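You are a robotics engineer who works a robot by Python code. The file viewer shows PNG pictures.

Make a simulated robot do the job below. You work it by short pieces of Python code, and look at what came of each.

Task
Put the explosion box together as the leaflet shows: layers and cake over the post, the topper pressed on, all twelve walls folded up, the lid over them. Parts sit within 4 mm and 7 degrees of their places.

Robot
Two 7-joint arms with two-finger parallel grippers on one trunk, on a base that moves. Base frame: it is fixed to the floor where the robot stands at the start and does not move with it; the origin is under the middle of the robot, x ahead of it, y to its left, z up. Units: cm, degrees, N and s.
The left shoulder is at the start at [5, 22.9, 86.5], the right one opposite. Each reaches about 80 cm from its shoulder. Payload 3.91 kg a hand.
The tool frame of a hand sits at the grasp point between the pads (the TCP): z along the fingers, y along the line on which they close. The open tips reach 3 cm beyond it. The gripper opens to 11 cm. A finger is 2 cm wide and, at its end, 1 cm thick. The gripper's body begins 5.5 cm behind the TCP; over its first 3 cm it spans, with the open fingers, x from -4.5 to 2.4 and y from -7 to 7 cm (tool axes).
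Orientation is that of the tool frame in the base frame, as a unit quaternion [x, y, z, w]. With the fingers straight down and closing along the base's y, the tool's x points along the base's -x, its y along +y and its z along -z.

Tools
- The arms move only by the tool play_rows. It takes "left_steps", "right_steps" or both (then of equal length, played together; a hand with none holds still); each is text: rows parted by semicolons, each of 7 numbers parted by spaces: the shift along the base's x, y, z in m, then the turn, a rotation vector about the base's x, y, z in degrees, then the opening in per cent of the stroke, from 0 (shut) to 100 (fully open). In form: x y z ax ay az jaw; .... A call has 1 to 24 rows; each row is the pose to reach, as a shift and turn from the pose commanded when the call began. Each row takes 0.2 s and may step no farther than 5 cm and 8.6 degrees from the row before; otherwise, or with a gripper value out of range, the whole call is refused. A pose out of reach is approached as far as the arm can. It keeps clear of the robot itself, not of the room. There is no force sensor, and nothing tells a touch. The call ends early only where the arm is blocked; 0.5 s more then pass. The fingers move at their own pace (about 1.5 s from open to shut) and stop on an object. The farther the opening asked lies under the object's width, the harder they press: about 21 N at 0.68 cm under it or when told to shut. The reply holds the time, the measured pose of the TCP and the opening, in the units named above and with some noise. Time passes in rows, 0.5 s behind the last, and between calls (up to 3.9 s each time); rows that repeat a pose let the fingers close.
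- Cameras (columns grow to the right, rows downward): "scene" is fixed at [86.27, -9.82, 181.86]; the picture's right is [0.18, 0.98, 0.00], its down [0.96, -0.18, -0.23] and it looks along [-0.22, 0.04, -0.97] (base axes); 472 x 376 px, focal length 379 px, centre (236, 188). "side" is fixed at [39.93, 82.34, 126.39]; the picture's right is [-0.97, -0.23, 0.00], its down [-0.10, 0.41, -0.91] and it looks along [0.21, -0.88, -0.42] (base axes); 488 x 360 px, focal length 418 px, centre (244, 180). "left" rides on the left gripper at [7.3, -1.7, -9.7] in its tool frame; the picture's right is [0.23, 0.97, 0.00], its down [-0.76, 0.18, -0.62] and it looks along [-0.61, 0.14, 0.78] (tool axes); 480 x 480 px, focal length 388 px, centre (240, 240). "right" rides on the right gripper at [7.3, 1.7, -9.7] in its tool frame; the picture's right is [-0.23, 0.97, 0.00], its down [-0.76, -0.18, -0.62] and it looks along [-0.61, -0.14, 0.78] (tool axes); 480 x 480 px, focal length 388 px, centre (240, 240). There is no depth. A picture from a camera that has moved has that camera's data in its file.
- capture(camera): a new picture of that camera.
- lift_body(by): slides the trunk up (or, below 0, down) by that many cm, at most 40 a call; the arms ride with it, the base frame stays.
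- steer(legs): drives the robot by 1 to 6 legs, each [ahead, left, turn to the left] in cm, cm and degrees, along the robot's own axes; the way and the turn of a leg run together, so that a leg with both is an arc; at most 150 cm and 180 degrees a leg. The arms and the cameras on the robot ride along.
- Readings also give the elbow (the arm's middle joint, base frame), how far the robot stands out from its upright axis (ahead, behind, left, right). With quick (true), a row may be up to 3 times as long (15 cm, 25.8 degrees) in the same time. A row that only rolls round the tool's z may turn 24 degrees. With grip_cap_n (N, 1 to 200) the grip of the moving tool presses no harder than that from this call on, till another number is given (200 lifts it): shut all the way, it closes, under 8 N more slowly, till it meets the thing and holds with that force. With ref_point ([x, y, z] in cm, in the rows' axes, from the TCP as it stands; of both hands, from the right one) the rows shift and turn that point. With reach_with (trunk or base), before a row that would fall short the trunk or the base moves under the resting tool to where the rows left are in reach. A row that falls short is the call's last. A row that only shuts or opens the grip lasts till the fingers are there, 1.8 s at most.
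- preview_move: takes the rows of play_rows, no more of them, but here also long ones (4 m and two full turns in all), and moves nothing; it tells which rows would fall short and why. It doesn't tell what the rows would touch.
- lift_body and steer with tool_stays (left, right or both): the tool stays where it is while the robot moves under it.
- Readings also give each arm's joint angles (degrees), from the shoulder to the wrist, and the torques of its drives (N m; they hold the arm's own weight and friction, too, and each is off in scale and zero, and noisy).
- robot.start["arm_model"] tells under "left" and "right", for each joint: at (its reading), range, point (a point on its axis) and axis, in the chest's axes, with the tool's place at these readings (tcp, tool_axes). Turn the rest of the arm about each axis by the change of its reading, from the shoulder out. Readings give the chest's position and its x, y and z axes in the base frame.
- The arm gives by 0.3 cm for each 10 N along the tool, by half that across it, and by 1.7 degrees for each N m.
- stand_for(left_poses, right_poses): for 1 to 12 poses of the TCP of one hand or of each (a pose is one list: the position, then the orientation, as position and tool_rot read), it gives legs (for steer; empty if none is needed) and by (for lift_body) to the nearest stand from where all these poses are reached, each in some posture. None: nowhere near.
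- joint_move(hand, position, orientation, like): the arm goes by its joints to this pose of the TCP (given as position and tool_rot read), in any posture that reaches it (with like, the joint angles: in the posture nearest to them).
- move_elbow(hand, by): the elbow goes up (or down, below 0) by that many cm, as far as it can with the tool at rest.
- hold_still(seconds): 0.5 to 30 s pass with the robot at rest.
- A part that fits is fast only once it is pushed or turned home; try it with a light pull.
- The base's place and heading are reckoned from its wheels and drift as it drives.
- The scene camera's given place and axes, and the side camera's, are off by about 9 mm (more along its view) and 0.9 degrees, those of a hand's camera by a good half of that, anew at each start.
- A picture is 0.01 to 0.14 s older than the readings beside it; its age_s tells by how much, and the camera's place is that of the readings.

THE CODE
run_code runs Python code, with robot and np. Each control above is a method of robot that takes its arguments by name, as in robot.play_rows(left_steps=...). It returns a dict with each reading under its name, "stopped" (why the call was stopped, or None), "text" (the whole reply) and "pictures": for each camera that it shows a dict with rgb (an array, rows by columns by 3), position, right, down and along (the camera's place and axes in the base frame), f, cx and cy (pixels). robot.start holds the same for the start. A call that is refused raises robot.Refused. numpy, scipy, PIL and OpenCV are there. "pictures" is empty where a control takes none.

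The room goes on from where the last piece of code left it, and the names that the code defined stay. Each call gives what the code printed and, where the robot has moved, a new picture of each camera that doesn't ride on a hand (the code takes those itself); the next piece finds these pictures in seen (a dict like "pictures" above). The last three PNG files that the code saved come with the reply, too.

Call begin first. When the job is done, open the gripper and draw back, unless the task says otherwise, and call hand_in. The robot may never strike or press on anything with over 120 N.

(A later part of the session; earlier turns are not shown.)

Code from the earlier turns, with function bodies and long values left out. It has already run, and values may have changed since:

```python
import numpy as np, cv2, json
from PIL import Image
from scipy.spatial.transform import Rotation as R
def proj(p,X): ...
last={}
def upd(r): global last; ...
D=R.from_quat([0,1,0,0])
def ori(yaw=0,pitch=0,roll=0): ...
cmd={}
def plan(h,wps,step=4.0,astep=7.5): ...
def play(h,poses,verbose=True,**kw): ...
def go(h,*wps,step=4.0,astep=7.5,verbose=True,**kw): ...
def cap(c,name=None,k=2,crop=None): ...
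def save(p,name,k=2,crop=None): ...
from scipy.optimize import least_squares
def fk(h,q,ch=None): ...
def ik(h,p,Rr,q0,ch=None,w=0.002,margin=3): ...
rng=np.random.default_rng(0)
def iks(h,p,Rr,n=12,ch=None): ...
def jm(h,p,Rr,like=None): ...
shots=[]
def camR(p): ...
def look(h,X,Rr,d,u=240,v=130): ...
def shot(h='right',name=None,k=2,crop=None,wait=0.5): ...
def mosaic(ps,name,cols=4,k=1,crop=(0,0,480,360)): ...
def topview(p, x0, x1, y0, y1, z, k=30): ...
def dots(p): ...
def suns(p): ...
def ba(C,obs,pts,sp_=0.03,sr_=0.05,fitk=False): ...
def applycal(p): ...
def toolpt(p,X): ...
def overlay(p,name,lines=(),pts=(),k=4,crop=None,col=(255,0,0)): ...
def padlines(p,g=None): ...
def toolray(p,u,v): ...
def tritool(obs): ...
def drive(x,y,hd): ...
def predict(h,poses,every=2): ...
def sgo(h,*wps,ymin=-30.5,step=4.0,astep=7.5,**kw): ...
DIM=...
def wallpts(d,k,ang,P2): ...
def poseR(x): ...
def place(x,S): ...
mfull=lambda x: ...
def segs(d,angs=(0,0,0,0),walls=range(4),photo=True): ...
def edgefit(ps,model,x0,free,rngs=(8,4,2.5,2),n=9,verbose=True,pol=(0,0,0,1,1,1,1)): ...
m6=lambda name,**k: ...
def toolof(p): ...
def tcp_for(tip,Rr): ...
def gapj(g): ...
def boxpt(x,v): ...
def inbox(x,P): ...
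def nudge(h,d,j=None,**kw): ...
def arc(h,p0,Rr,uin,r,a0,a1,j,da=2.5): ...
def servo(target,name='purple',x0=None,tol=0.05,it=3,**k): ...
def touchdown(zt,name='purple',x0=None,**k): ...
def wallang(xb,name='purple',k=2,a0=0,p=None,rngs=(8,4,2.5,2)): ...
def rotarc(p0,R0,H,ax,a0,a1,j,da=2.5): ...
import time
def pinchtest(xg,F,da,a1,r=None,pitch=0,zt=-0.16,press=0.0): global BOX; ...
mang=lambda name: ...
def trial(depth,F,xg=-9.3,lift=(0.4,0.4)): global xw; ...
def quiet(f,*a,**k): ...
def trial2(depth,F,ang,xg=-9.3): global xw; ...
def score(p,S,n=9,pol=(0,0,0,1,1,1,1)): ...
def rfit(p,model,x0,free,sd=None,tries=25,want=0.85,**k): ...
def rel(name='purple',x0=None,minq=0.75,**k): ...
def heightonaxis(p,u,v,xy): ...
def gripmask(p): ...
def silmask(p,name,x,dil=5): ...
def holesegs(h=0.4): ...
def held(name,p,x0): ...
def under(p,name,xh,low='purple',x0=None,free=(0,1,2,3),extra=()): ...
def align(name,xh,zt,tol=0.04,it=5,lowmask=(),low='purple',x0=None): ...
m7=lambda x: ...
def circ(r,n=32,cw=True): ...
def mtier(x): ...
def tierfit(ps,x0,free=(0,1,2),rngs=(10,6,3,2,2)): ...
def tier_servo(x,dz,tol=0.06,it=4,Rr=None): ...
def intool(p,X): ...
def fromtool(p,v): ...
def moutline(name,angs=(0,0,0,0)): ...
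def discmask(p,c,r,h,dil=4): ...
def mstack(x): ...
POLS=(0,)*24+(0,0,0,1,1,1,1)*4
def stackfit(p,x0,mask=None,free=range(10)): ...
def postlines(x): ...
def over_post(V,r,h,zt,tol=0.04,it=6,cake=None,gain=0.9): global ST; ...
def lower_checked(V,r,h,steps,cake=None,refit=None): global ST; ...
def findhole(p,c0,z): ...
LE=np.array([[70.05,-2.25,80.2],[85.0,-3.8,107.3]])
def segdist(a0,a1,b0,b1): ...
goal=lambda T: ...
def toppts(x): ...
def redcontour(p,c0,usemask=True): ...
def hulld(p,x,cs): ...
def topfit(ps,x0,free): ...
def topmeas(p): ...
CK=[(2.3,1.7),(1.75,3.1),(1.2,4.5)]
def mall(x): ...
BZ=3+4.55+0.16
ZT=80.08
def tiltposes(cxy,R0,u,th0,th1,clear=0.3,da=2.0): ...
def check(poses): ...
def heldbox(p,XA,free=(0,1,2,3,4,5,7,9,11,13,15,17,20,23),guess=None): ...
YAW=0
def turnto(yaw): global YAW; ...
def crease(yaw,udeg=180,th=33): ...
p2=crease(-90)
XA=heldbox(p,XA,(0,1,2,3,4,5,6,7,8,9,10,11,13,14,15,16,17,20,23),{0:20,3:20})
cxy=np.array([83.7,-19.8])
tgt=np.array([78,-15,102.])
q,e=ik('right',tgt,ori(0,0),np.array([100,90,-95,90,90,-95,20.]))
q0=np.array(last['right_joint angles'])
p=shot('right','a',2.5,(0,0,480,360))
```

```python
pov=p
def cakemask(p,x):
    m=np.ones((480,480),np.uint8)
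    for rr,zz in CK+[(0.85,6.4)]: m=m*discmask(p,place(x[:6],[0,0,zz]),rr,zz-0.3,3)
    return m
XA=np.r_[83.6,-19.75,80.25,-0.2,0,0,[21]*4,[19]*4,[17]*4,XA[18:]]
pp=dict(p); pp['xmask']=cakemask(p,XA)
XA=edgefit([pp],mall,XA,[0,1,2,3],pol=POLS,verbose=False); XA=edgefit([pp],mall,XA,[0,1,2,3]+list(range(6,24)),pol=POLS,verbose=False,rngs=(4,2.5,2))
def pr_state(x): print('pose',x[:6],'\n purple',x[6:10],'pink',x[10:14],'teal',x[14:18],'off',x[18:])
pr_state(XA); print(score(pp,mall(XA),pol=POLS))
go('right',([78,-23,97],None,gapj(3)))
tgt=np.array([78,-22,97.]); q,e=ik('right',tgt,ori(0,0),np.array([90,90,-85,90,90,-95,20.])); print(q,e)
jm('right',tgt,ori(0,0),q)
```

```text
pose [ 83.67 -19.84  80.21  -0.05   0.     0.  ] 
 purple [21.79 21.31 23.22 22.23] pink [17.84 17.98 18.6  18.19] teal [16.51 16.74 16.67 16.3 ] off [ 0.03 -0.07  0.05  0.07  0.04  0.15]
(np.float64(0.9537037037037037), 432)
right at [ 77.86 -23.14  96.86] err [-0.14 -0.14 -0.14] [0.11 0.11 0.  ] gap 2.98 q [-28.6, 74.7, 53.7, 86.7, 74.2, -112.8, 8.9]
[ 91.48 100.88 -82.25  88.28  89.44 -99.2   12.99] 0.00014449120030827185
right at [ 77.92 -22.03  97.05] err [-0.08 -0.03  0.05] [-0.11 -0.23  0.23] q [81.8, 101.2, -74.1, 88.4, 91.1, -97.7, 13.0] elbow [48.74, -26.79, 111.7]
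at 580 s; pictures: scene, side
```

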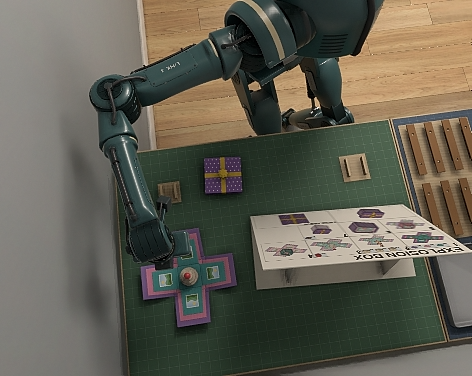

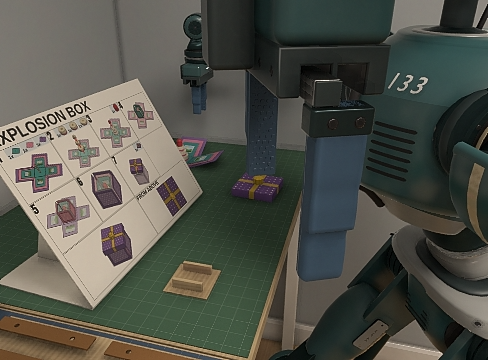

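```python
NM=['purple','pink','teal']
def laypose(x,i):
    o=np.zeros(3) if i==0 else x[15+3*i:18+3*i]; return np.r_[o[0],o[1],0.15*i,o[2]]
def mfullstack(x): return place(x[:6],np.concatenate([place(laypose(x,i),segs(DIM[NM[i]],angs=x[6+4*i:10+4*i])) for i in range(3)]))
def wallframe(x,i,k):
    lp=laypose(x,i); Rl=poseR(x[:6])*poseR(lp)*R.from_euler('z',90*k,degrees=True); u,v,z=Rl.as_matrix().T
    return place(x[:6],lp[:3])+u*DIM[NM[i]][0],u,v,z,x[6+4*i+k]
def visible(x,p,Xp,n):
    o=p['position']; ok=np.ones(len(Xp),bool); own=np.repeat(np.arange(84)//7,n); isph=np.repeat(np.arange(84)%7>=3,n); dv=Xp-o
    for i in range(3):
        a,L,w0,w1=DIM[NM[i]][:4]
        for k in range(4):
            H,u,v,z,th=wallframe(x,i,k); t=np.radians(th); w=u*np.cos(t)+z*np.sin(t); nn=z*np.cos(t)-u*np.sin(t); me=own==4*i+k
            dc=(o-H)@nn
            if dc<2.5: ok&=~(me&isph)
            if abs(dc)<2.0 or th>50: ok&=~me if th>50 else True
            for off in (0,-0.15):
                dp=(Xp-H)@nn-off; lam=(dc-off)/((dc-off)-dp+1e-9); Y=o+dv*lam[:,None]-H; s_=Y@w; l=np.abs(Y@v)
                ok&=~((~me)&(lam>0)&(lam<1)&(np.abs(dp)>0.05)&(s_>-0.1)&(s_<L+0.15)&(l<w0+(w1-w0)*s_/L+0.15))
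    return ok
def statefit(p,x0,free,rngs=(6,4,2.5,2),n=9,prior=None):
    x=np.array(x0,float); free=list(free); t=np.linspace(.12,.88,n)[None,:,None]
    im=cv2.GaussianBlur(p['rgb'].astype(np.float32),(0,0),0.6); m=gripmask(p)*cakemask(p,x)
    def smp(x): S=mfullstack(x); return (S[:,:1]*(1-t)+S[:,1:]*t).reshape(-1,3),np.repeat(S[:,1]-S[:,0],n,0)
    PL=np.repeat(np.resize((0,0,0,1,1,1,1),84),n); W=np.r_[[.3]*3,.3,.3,.3,[.15]*12,[3,3,.5]*2][free]
    for rg in rngs:
        Xp,T=smp(x); uv=proj(p,Xp); tg=proj(p,Xp+T*0.01)-uv; tg/=np.linalg.norm(tg,axis=1,keepdims=True)+1e-12; nr=np.c_[-tg[:,1],tg[:,0]]
        ok=(uv>4).all(1)&(uv<476).all(1)&((Xp-p['position'])@p['along']>1); ok[ok]&=m[uv[ok,1].astype(int),uv[ok,0].astype(int)]>0; ok&=visible(x,p,Xp,n); nv=ok.sum()
        ss=np.arange(-rg-.5,rg+.51,.25); pr=0
        for off in(-1.5,0,1.5):
            Q=(uv[:,None]+nr[:,None]*ss[None,:,None]+tg[:,None]*off-.5).astype(np.float32); pr=pr+cv2.remap(im,Q[...,0],Q[...,1],cv2.INTER_CUBIC)/3
        df=pr[:,4:]-pr[:,:-4]; gr=np.where(PL[:,None]>0,np.clip(df.sum(2)/1.73,0,None),np.linalg.norm(df,axis=2)); sc=ss[2:-2]
        j=(gr*np.exp(-(sc/rg)**2*0.7)).argmax(1); gm=gr[np.arange(len(j)),j]; ok&=gm>6
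        w=np.clip(gr-0.6*gm[:,None],0,None)*(np.abs(sc[None]-sc[j][:,None])<1.3); d=(w*sc).sum(1)/(w.sum(1)+1e-9); q=(uv+nr*d[:,None])[ok]; nq=nr[ok]
        def f(y):
            xx=x.copy(); xx[free]=y; return np.r_[((proj(p,smp(xx)[0][ok])-q)*nq).sum(1),(y-np.array(x0)[free])*W]
        o=least_squares(f,x[free],loss='cauchy',f_scale=max(0.3,rg/4),max_nfev=12); x[free]=o.x
    return x,(np.abs(o.fun[:ok.sum()])<0.7).sum()/max(nv,1),int(nv)
def update(p,walls=None,offs=True,minq=0.7,tries=6):
    global XA
    best=None
    for t_ in range(tries):
        x0=XA.copy()
        if t_: x0[:3]+=rng.normal(size=3)*[.25,.25,.15]
        x,q,nv=statefit(p,x0,[0,1,2,3],rngs=(9,6,4) if t_%2==0 else (6,4,3))
        free=[0,1,2,3]+[j for j in range(6,18) if XA[j]<50]+([20,23] if offs else [])
        x,q,nv=statefit(p,x,free,rngs=(7,4,2.5,2))
        if best is None or q>best[1]: best=(x,q,nv)
        if q>0.85: break
    x,q,nv=best; print('state q %.2f n %d'%(q,nv),x[:4],'P',x[6:10].round(0),'K',x[10:14].round(0),'T',x[14:18].round(0),'yaw',x[[20,23]])
    if q<minq: overlay(p,'bad',mfullstack(x),k=2.5,crop=(0,0,480,360)); raise RuntimeError('poor state fit')
    XA=x; return q
PSI={0:0,1:90,2:0,3:-90}
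def toolR(i,k,beta):
    H,u,v,z,th=wallframe(XA,i,k); yaw=XA[3]+laypose(XA,i)[3]
    return R.from_rotvec(np.cross(u,[0,0,1])*np.radians(beta))*ori(yaw+PSI[k],0)
def pinchtip(i,k,th,beta,depth=0.55,ov=1.3):
    H,u,v,z,_=wallframe(XA,i,k); L=DIM[NM[i]][1]; t,b=np.radians([th,beta])
    piv=H+(L-ov+0.2)*(u*np.cos(t)+z*np.sin(t)); return piv+0.8*(u*np.cos(b)+z*np.sin(b))-depth*(z*np.cos(b)-u*np.sin(b))
def wgap(i): return 2*DIM[NM[i]][3]+0.95
t0=time.time(); XA0=XA.copy(); update(pov); print(time.time()-t0)
i,k=2,2; th=XA[6+4*i+k]; Rr=toolR(i,k,th)
sgo('right',(tcp_for(pinchtip(i,k,th,th,-5),Rr),Rr,gapj(wgap(i))),step=3)
sgo('right',(tcp_for(pinchtip(i,k,th,th,-1.5),Rr),Rr),step=2)
p=shot('right'); update(p); overlay(p,'a',mfullstack(XA),k=2.5,crop=(0,0,480,360)); print(pinchtip(i,k,th,th,-1.5)-toolof(p)[0])
```

```text
state q 0.87 n 457 [ 83.67 -19.84  80.21  -0.04] P [22. 21. 23. 22.] K [17. 18. 18. 18.] T [16. 17. 17. 16.] yaw [0.07 0.15]
2.1705737113952637
right at [ 76.74 -19.78  90.04] err [-0.3   0.04  0.05] [-0.08 -0.13  0.14] gap 5.95 q [75.0, 92.6, -79.9, 80.9, 95.3, -101.5, 13.9]
   elbow [52.46, -24.85, 110.79] pred [ 52.96 -24.83 110.82]
right at [ 76.04 -19.95  86.6 ] err [ 0.01 -0.13 -0.03] [-0.06 -0.24  0.25] gap 5.95 q [71.5, 93.5, -83.0, 82.4, 96.6, -94.8, 13.9]
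   elbow [52.53, -25.23, 110.71] pred [ 52.48 -25.25 110.6 ]
state q 0.91 n 105 [ 83.68 -19.89  80.1    0.08] P [22. 21. 21. 22.] K [17. 18. 18. 16.] T [16. 17. 16. 15.] yaw [-0.2   0.12]
[-0.13  0.16 -0.1 ]
at 583 s; pictures: scene, side, a.png
```

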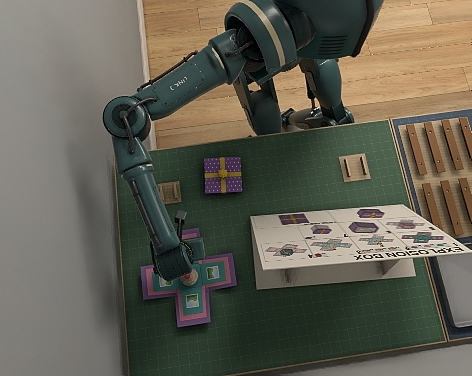

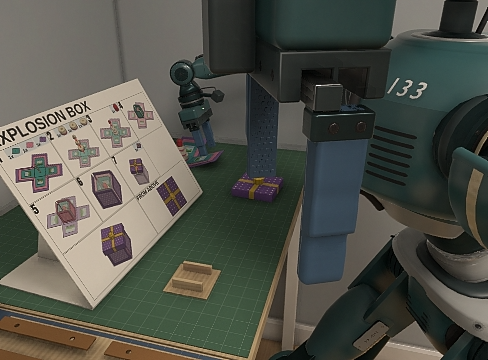

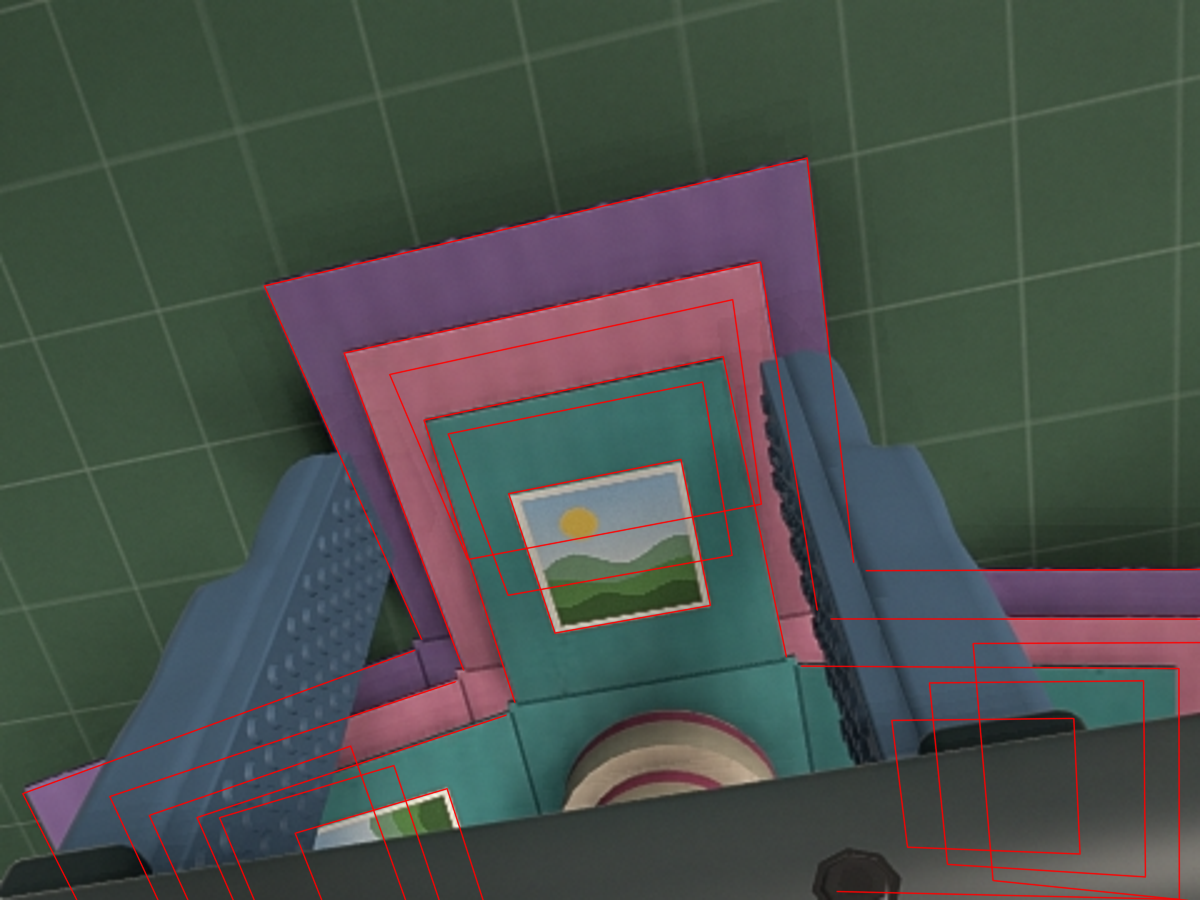

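```python
def tipcmd(): return cmd['right'][0]+cmd['right'][1].apply([0,0,3])
def descend(i,k,depth=0.55):
    for it in range(3):
        th=XA[6+4*i+k]; p=shots[-1]; d=pinchtip(i,k,th,th,-1.5)-toolof(p)[0]
        if np.abs(d).max()<0.09 or it==2: break
        nudge('right',d); update(shot('right'))
    off=tipcmd()+d-pinchtip(i,k,th,th,-1.5)
    go('right',(tcp_for(pinchtip(i,k,th,th,depth)+off,cmd['right'][1]),None),step=0.4,verbose=False)
    p=shot('right'); print('descended; tip error',pinchtip(i,k,th,th,depth)-toolof(p)[0]); return p,th,off
def swing(i,k,th0,a0,a1,off,b0,b1,depth=0.55,j=0,da=2.5):
    n=max(1,int(np.ceil(abs(a1-a0)/da))); poses=[]
    for f in np.linspace(0,1,n+1)[1:]:
        a=a0+(a1-a0)*f; b=b0+(b1-b0)*f; Rr=toolR(i,k,b); poses.append((tcp_for(pinchtip(i,k,a,b,depth)+off,Rr),Rr,j))
    return play('right',poses,verbose=False)
p1,th,off=descend(i,k)
nudge('right',[0,0,0],j=0,grip_cap_n=2.5); upd(robot.hold_still(seconds=0.5)); print(last['right_finger_gap']); p2=shot('right',wait=0)
swing(i,k,th,th,35,off,th,th*0.6); print(last['right_finger_gap']); p3=shot('right',wait=0)
if last['right_finger_gap']>4.8: swing(i,k,th,35,60,off,th*0.6,0); print(last['right_finger_gap'])
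p4=shot('right',wait=0); mosaic([p1,p2,p3,p4],'a',2,1.5); save(cap('side'),'b',6,(150,100,250,180))
```

```text
state q 0.91 n 98 [ 83.67 -19.75  80.07   0.13] P [22. 21. 21. 22.] K [17. 18. 18. 15.] T [16. 17. 15. 14.] yaw [-0.19  0.14]
descended; tip error [-0.03 -0.08 -0.12]
5.04
5.04
5.04
at 592 s; pictures: scene, side, a.png, b.png
```

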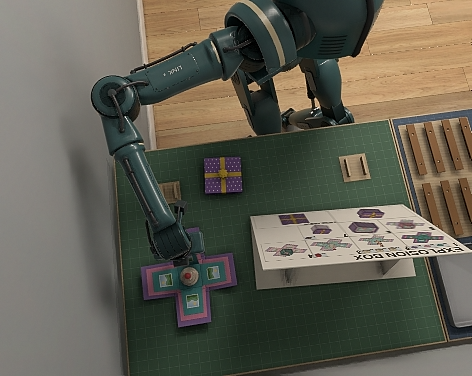

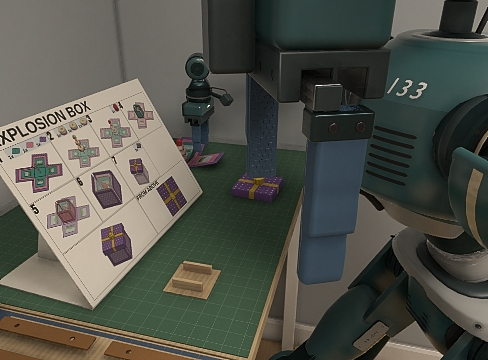

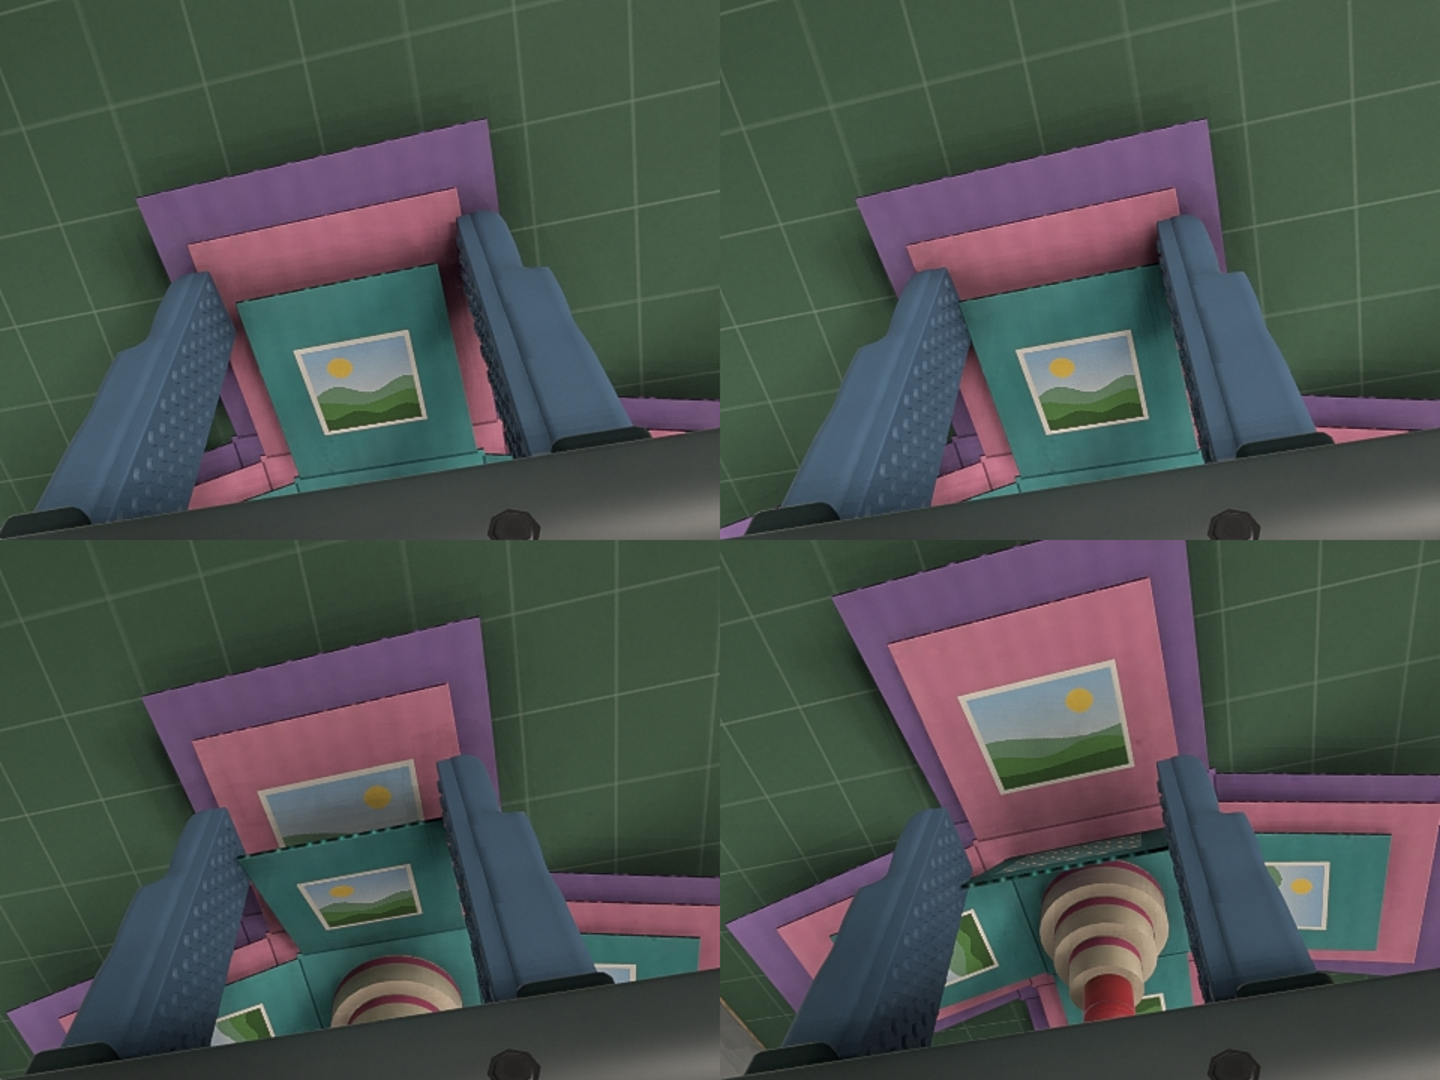

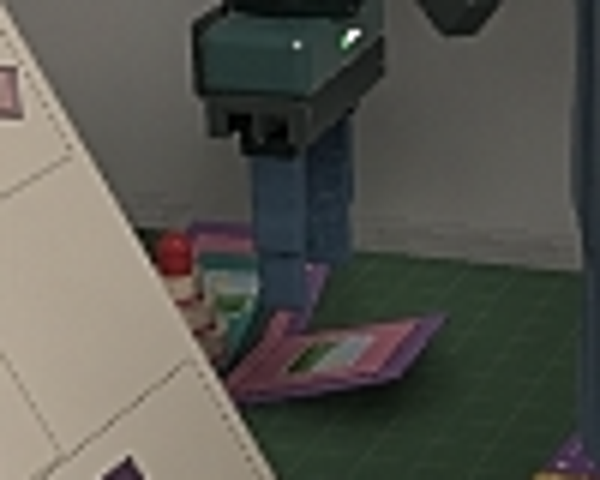

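```python
def pushtip(i,k,th,below=1.0):
    H,u,v,z,_=wallframe(XA,i,k); L=DIM[NM[i]][1]; t=np.radians(th)
    r=max(L*np.cos(t),(L-below)*np.cos(t))+0.15*np.sin(t)
    return H+u*(r+1.0)+z*(L*np.sin(t)-below)
def uprightsegs(x,i,k,th):
    H,u,v,z,_=wallframe(x,i,k); a,L,w0,w1=DIM[NM[i]][:4]; t=np.radians(th); w=u*np.cos(t)+z*np.sin(t); nn=z*np.cos(t)-u*np.sin(t)
    return np.array([[H+L*w+w1*v+o*nn,H+L*w-w1*v+o*nn] for o in(0,-0.15)]+[[H+L*w+sg*w1*v-0.075*nn,H+sg*w0*v-0.075*nn] for sg in(1,-1)])
def wallangle(p,i,k,lo=80,hi=100):
    im=cv2.GaussianBlur(p['rgb'].astype(np.float32),(0,0),0.6); m=gripmask(p); A=np.arange(lo,hi,0.1); E=[]; t=np.linspace(.05,.95,40)[:,None]
    for a in A:
        e=0
        for S in uprightsegs(XA,i,k,a)[:2]:
            uv=proj(p,S[0]*(1-t)+S[1]*t); tg=uv[-1]-uv[0]; nr=np.array([-tg[1],tg[0]])/np.linalg.norm(tg)
            ok=(uv>3).all(1)&(uv<477).all(1); ok[ok]&=m[uv[ok,1].astype(int),uv[ok,0].astype(int)]>0
            if ok.sum()<8: continue
            g=lambda q:cv2.remap(im,(q[ok,0]-.5).astype(np.float32)[None],(q[ok,1]-.5).astype(np.float32)[None],cv2.INTER_LINEAR)[0]
            e+=np.sqrt(np.median(np.linalg.norm(g(uv+nr*.6)-g(uv-nr*.6),axis=1)))
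        E.append(e)
    E=np.array(E); return A[E.argmax()],E.max()
def push(i,k,a0,a1,off,gap=2.4):
    Rr=toolR(i,k,0); n=max(1,int(np.ceil(abs(a1-a0)/2.5)))
    play('right',[(tcp_for(pushtip(i,k,a)+off,Rr),Rr,gapj(gap)) for a in np.linspace(a0,a1,n+1)[1:]],verbose=False)
def to_push(i,k,a,off,gap=2.4):
    H,u,v,z,_=wallframe(XA,i,k); Rr=toolR(i,k,0)
    nudge('right',[0,0,0],j=gapj(wgap(i)-0.2),grip_cap_n=200)
    go('right',(tcp_for(pushtip(i,k,a)+off+u*0.6,Rr),Rr),step=1,verbose=False)
    nudge('right',[0,0,0],j=gapj(gap))
    go('right',(tcp_for(pushtip(i,k,a)+off,Rr),Rr),step=1,verbose=False)
to_push(i,k,50,off); p1=shot('right',wait=0)
push(i,k,50,80,off); XA[6+4*i+k]=80; p2=shot('right'); update(p2); off=tipcmd()-toolof(p2)[0]; print(off)
push(i,k,80,95,off); XA[6+4*i+k]=95; p3=shot('right'); update(p3); print('pushed',wallangle(p3,i,k),pushtip(i,k,95)-toolof(p3)[0])
H_,u_,v_,z_,_=wallframe(XA,i,k); nudge('right',u_*1.5); nudge('right',[0,0,3.5],j=gapj(9)); nudge('right',-u_*4); XA[6+4*i+k]=90
p4=shot('right'); update(p4); an,e=wallangle(p4,i,k); print(an,e)
mosaic([p1,p2,p3,p4],'a',2,1.5); overlay(p4,'b',uprightsegs(XA,i,k,an),k=4,crop=(100,60,400,330));
```

```text
state q 0.89 n 224 [ 83.69 -19.72  80.23   0.32] P [22. 22. 17. 21.] K [16. 18. 14. 19.] T [13. 17. 80. 17.] yaw [ 0.13 -0.38]
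[-0.07  0.03 -0.15]
state q 0.88 n 251 [ 83.73 -19.67  80.11   0.28] P [22. 21. 17. 22.] K [17. 18. 13. 19.] T [15. 17. 95. 17.] yaw [ 0.14 -0.15]
pushed (np.float64(94.79999999999916), np.float32(9.172522)) [-0.11 -0.05 -0.04]
state q 0.83 n 331 [ 83.63 -19.68  80.14   0.43] P [22. 24. 17. 21.] K [16. 16. 12. 16.] T [17. 19. 90. 17.] yaw [0.13 0.05]
88.99999999999949 10.779487
at 603 s; pictures: scene, side, a.png, b.png
```

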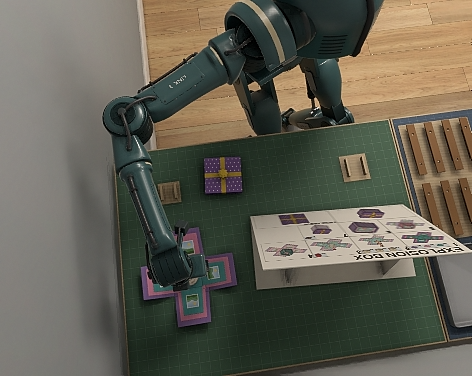

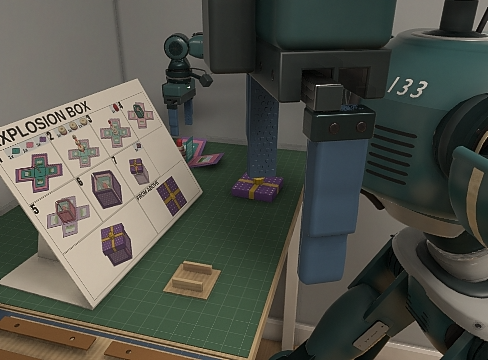

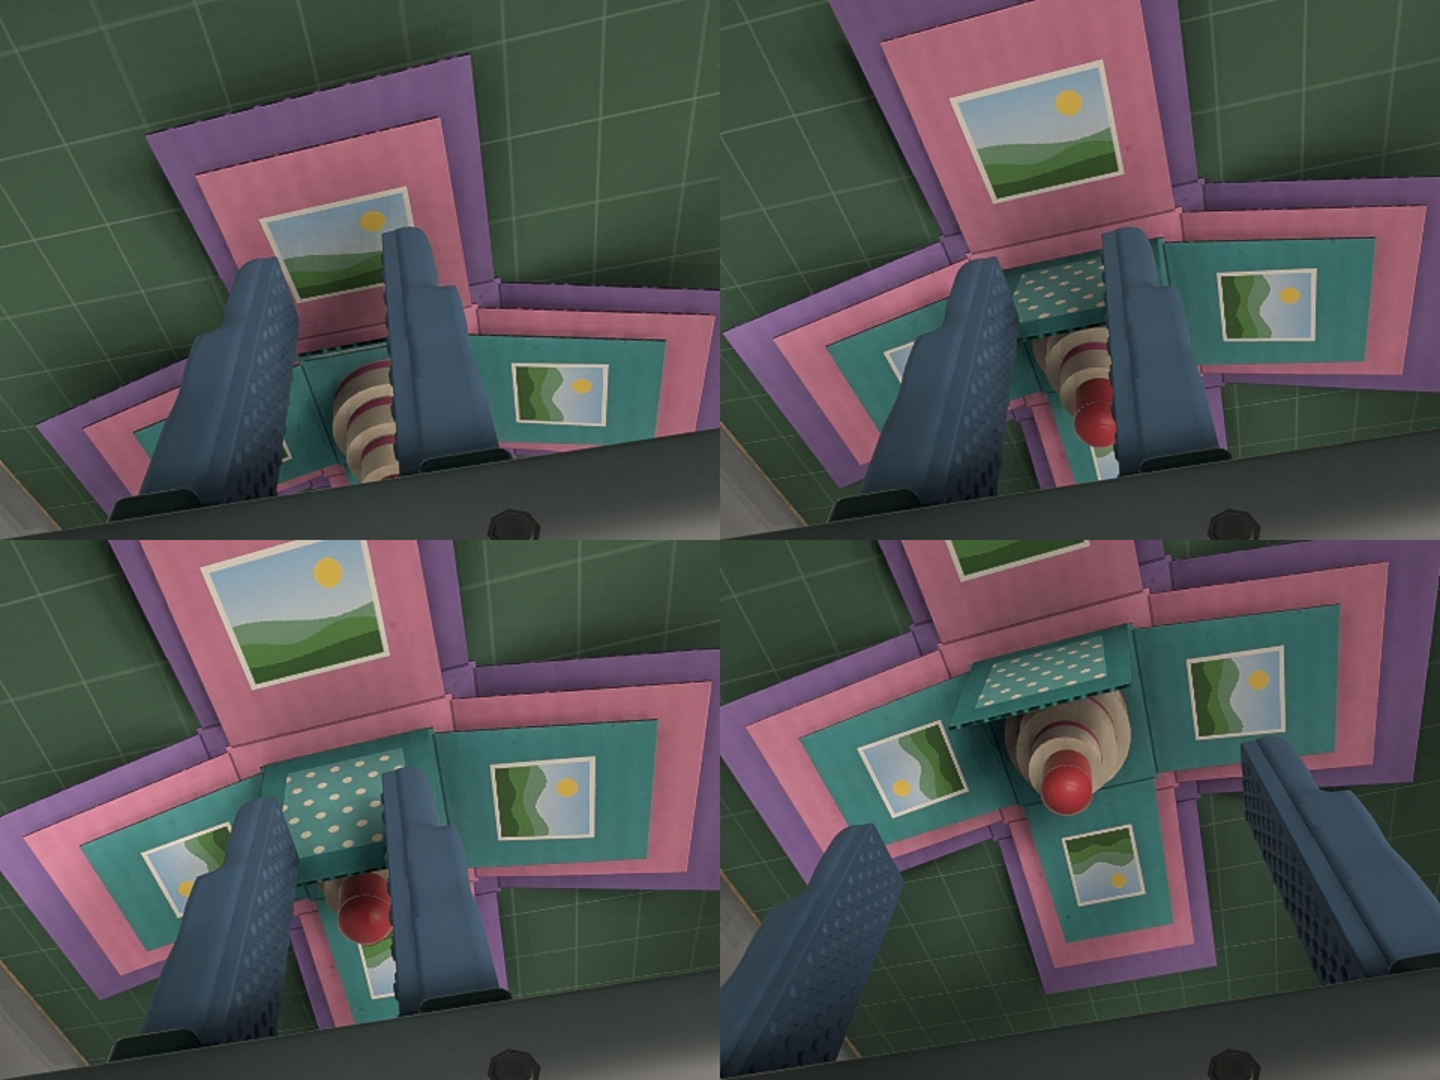

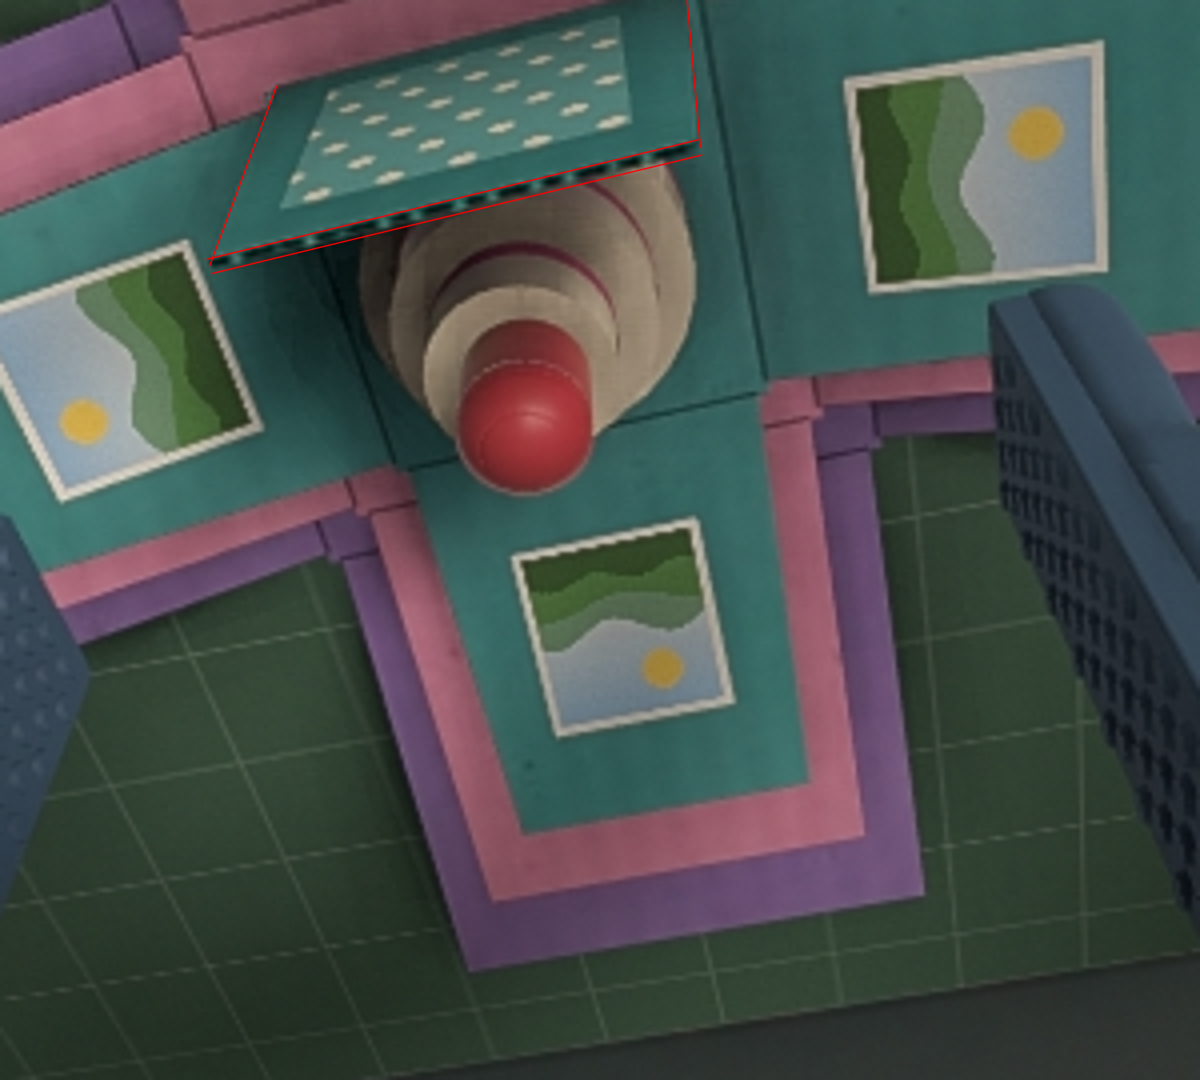

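```python
XA[6+4*2+2]=89
def transit(tip,Rr,j=None,zs=91.0):
    t0_=tipcmd(); wps=[]
    if t0_[2]<zs-0.5: wps.append((tcp_for([t0_[0],t0_[1],zs],cmd['right'][1]),None))
    R0_=cmd['right'][1]; dyaw=np.degrees((Rr*R0_.inv()).magnitude())
    if dyaw>40:
        c=np.r_[XA[0]-1,XA[1]-1.5,zs]; y0=(R0_*D.inv()).as_euler('zyx',degrees=True)[0]; y1=(Rr*D.inv()).as_euler('zyx',degrees=True)[0]
        wps+=[(tcp_for(c,ori(y0,0)),ori(y0,0),gapj(3)),(None,ori((y0+y1)/2,0)),(None,ori(y1,0))]
    wps+=[(tcp_for([tip[0],tip[1],max(zs,tip[2])],Rr),Rr,j),(tcp_for(tip,Rr),Rr)]
    poses=plan('right',wps,2.5,7.5); pr=predict('right',poses,3)
    e=max(x[1] for x in pr); cl=min(segdist(x[2][3],x[2][5],*LE) for x in pr)
    if e>0.3 or cl<7: raise RuntimeError('transit ik %.2f clearance %.1f q %s'%(e,cl,np.round(pr[-1][0])))
    play('right',poses)
def approach(i,k):
    th=XA[6+4*i+k]; Rr=toolR(i,k,th*0.6); H,u,v,z,_=wallframe(XA,i,k)
    tip=pinchtip(i,k,th,th,-1.5); tip[2]=88.5
    transit(tip-u*0.5,Rr,gapj(wgap(i))); p0=shot('right'); update(p0)
    th=XA[6+4*i+k]; Rr=toolR(i,k,th)
    go('right',(tcp_for(pinchtip(i,k,th,th,-1.5),Rr),Rr),step=1.5)
    p=shot('right'); update(p); return p0,p
i,k=2,0
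p0,p=approach(i,k)
a=overlay(p0,None,mfullstack(XA),k=1.6,crop=(0,0,480,360)); b=overlay(p,None,mfullstack(XA),k=1.6,crop=(0,0,480,360)); Image.fromarray(np.hstack([a,b])).save('a.png')
th=XA[6+4*i+k]; print(pinchtip(i,k,th,th,-1.5)-toolof(p)[0])
```

```text
right at [ 91.25 -19.5   91.43] err [ 0.05  0.08 -0.02] [-0.12 -0.04 -0.38] gap 5.94 q [74.9, 81.3, -72.0, 64.1, 85.1, -81.4, 7.9]
state q 0.85 n 131 [ 83.7  -19.67  80.12   0.27] P [21. 24. 17. 21.] K [17. 16. 12.  4.] T [17. 19. 89. 17.] yaw [ 0.15 -0.04]
right at [ 91.33 -19.66  86.66] err [-0.13 -0.06  0.1 ] [0.08 0.12 0.02] gap 5.94 q [66.9, 84.6, -74.8, 69.3, 87.8, -65.4, 10.6]
state q 0.87 n 120 [ 83.69 -19.76  80.2    0.58] P [21. 24. 17. 18.] K [18. 16. 12.  2.] T [17. 19. 89. 16.] yaw [-0.01 -0.18]
[-0.02 -0.06 -0.25]
at 606 s; pictures: scene, side, a.png
```

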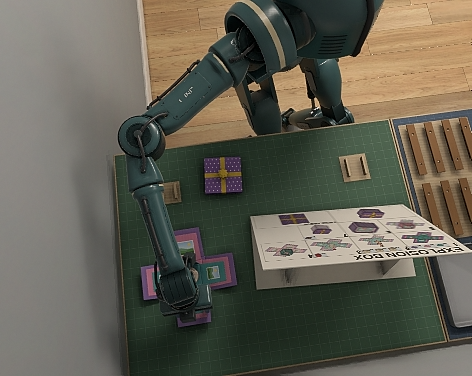

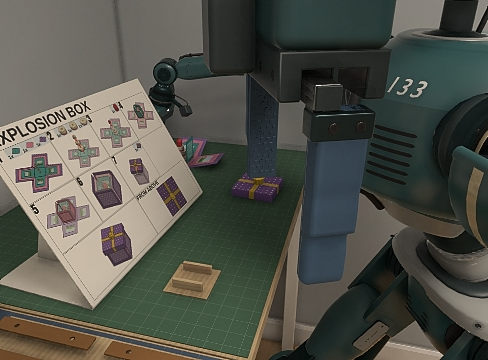

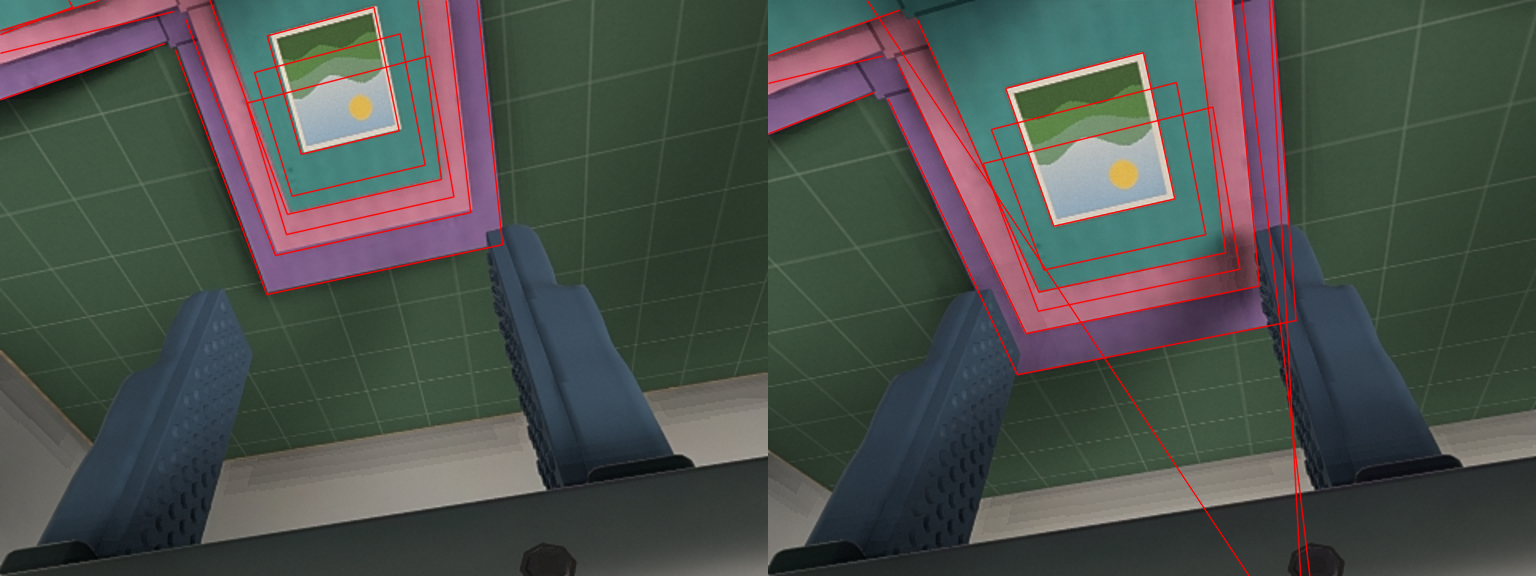

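```python
XA[6:18]=[21.5,21.3,17,22, 18,18,13,18, 16.6,16.7,89,16.3]
CURK=[0]
def update(p,walls=None,offs=True,minq=0.65,tries=6,verbose=True):
    global XA
    best=None; walls=CURK if walls is None else walls
    for t_ in range(tries):
        x0=XA.copy()
        if t_: x0[:3]+=rng.normal(size=3)*[.25,.25,.15]
        x,q,nv=statefit(p,x0,[0,1,2,3],rngs=(9,6,4) if t_%2==0 else (6,4,3))
        free=[0,1,2,3]+[j for j in range(6,18) if XA[j]<50 and (j-6)%4 in walls]+([20,23] if offs else [])
        x,q,nv=statefit(p,x,free,rngs=(7,4,2.5,2))
        if best is None or q>best[1]: best=(x,q,nv)
        if q>0.8: break
    x,q,nv=best
    if verbose: print('state q %.2f n %d'%(q,nv),x[:4],'P',x[6:10].round(0),'K',x[10:14].round(0),'T',x[14:18].round(0),'yaw',x[[20,23]])
    if q<minq: overlay(p,'bad',mfullstack(x),k=2.5,crop=(0,0,480,360)); raise RuntimeError('poor state fit')
    XA=x; return q
def pinch_swing(i,k,a1=60,depth=0.55):
    p1,th,off=descend(i,k,depth)
    nudge('right',[0,0,0],j=0,grip_cap_n=2.5); upd(robot.hold_still(seconds=0.5)); g=[last['right_finger_gap']]; p2=shot('right',wait=0); W=2*DIM[NM[i]][3]
    assert W-0.2<g[0]<W+0.4, g
    swing(i,k,th,th,35,off,th,th*0.6,depth); g.append(last['right_finger_gap']); p3=shot('right',wait=0)
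    if g[-1]>W-0.2: swing(i,k,th,35,a1,off,th*0.6,0,depth); g.append(last['right_finger_gap'])
    p4=shot('right',wait=0); print('gaps',g); mosaic([p1,p2,p3,p4],'a',2,1.3); assert g[-1]>W-0.2
    XA[6+4*i+k]=a1-7
    return off
update(shots[-1]); off=pinch_swing(i,k)
to_push(i,k,50,off); p1=shot('right',wait=0)
push(i,k,50,80,off); XA[6+4*i+k]=80; p2=shot('right'); mosaic([p1,p2],'b',2,1.5)
```

```text
state q 0.84 n 122 [ 83.69 -19.77  80.2    0.58] P [21. 21. 17. 22.] K [18. 18. 13. 18.] T [17. 17. 89. 16.] yaw [ 0.02 -0.17]
state q 0.87 n 119 [ 83.77 -19.74  80.18   0.24] P [21. 21. 17. 22.] K [18. 18. 13. 18.] T [17. 17. 89. 16.] yaw [0.25 0.06]
state q 0.87 n 121 [ 83.83 -19.82  80.2    0.23] P [21. 21. 17. 22.] K [18. 18. 13. 18.] T [17. 17. 89. 16.] yaw [0.24 0.04]
descended; tip error [-0.01 -0.13 -0.01]
gaps [5.06, 5.07, 5.07]
at 623 s; pictures: scene, side, a.png, b.png
```

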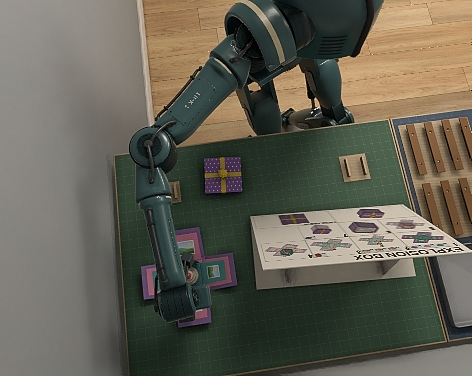

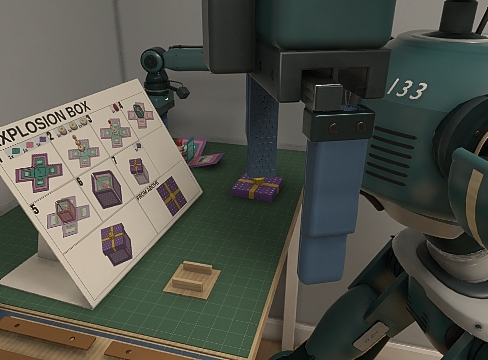

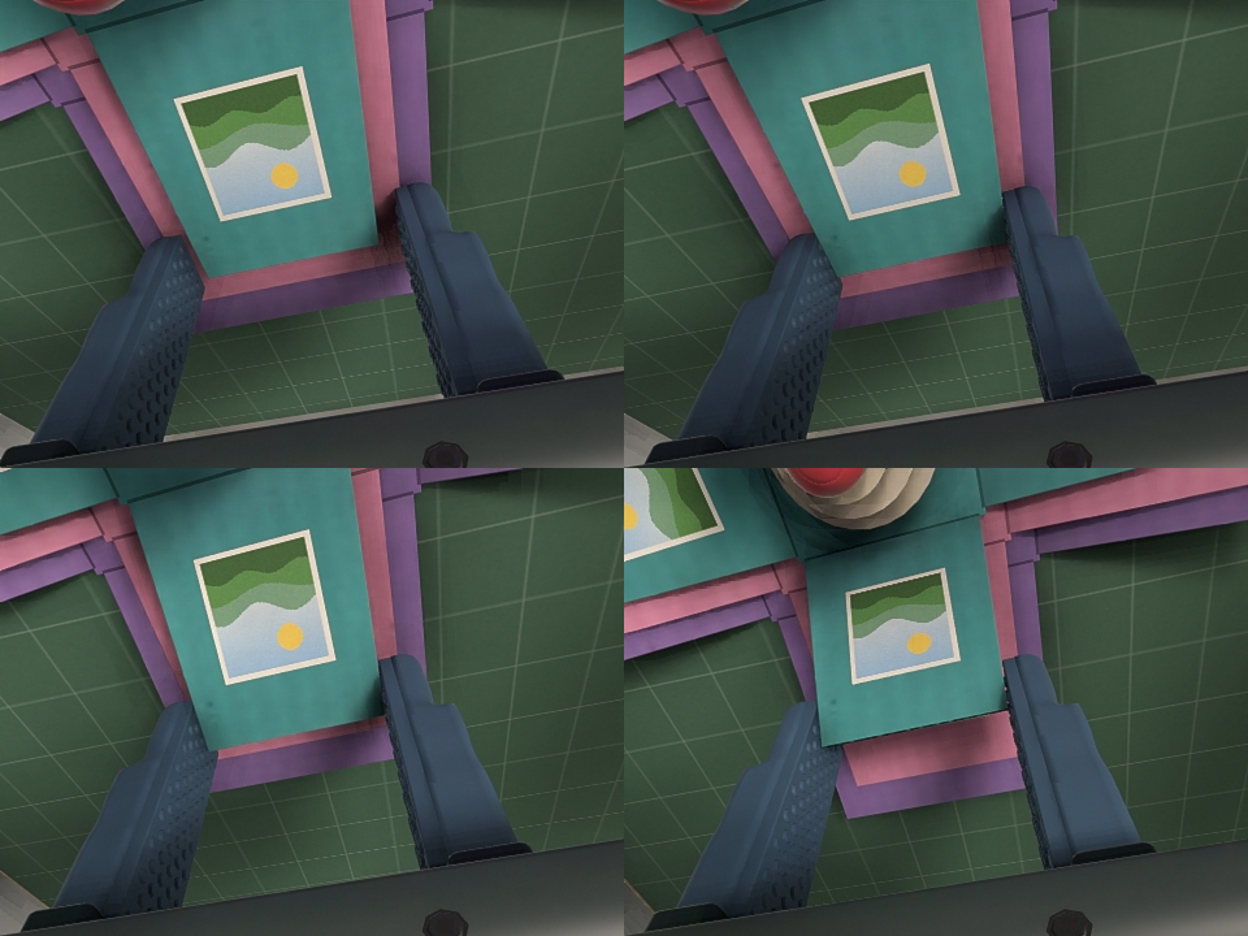

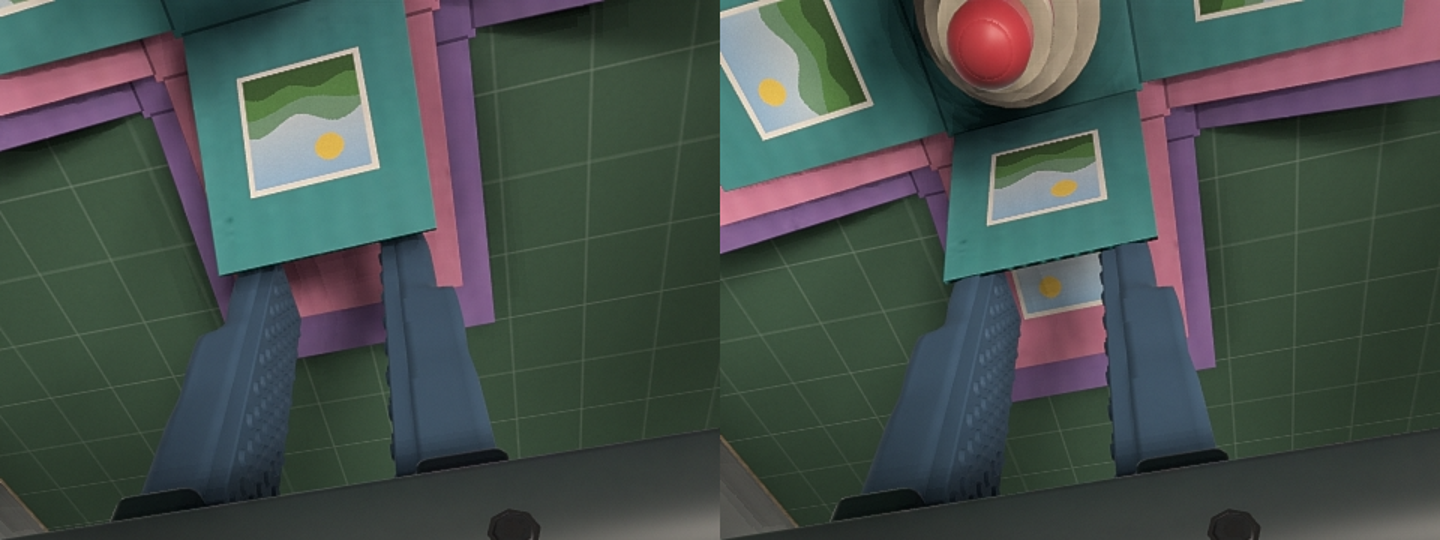

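```python
def finish(i,k,over=96.5,a0=80):
    XA[6+4*i+k]=a0
    for j in range(i): XA[6+4*j+k]-=0 if getattr(finish,'again',0) else 4
    p2=shot('right'); update(p2); off=tipcmd()-toolof(p2)[0]
    push(i,k,a0,over,off); XA[6+4*i+k]=over; p3=shot('right'); update(p3); print('pushed',wallangle(p3,i,k,85,103),pushtip(i,k,over)-toolof(p3)[0])
    H_,u_,v_,z_,_=wallframe(XA,i,k); nudge('right',u_*1.3); nudge('right',[0,0,3.5]); 
    if k==2: nudge('right',-u_*4,j=gapj(7))
    XA[6+4*i+k]=90
    p4=shot('right'); update(p4); an,e=wallangle(p4,i,k); print('ANGLE',NM[i],k,round(an,1),e); XA[6+4*i+k]=an
    a=overlay(p3,None,[],k=1.6,crop=(0,0,480,360)); b=overlay(p4,None,uprightsegs(XA,i,k,an),k=1.6,crop=(0,0,480,360)); Image.fromarray(np.hstack([a,b])).save('b.png')
finish(i,k)
i,k=2,1; CURK[:]=[k]
p0,p=approach(i,k)
a=overlay(p0,None,mfullstack(XA)[7*(4*i+k):7*(4*i+k)+7],k=1.6,crop=(0,0,480,360)); b=overlay(p,None,mfullstack(XA)[7*(4*i+k):7*(4*i+k)+7],k=1.6,crop=(0,0,480,360)); Image.fromarray(np.hstack([a,b])).save('a.png')
```

```text
state q 0.64 n 112 [ 83.58 -19.66  80.23  -0.29] P [18. 21. 17. 22.] K [15. 18. 13. 18.] T [80. 17. 89. 16.] yaw [ 0.55 -0.23]
Traceback (most recent call last):
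  File "code96", line 12, in <module>
    finish(i,k)
    ~~~~~~^^^^^
  File "code96", line 5, in finish
    p2=shot('right'); update(p2); off=tipcmd()-toolof(p2)[0]
                      ~~~~~~^^^^
  File "code95", line 17, in update
    if q<minq: overlay(p,'bad',mfullstack(x),k=2.5,crop=(0,0,480,360)); raise RuntimeError('poor state fit')
                                                                        ^^^^^^^^^^^^^^^^^^^^^^^^^^^^^^^^^^^^
RuntimeError: poor state fit
at 624 s; pictures: scene, side, bad.png
```

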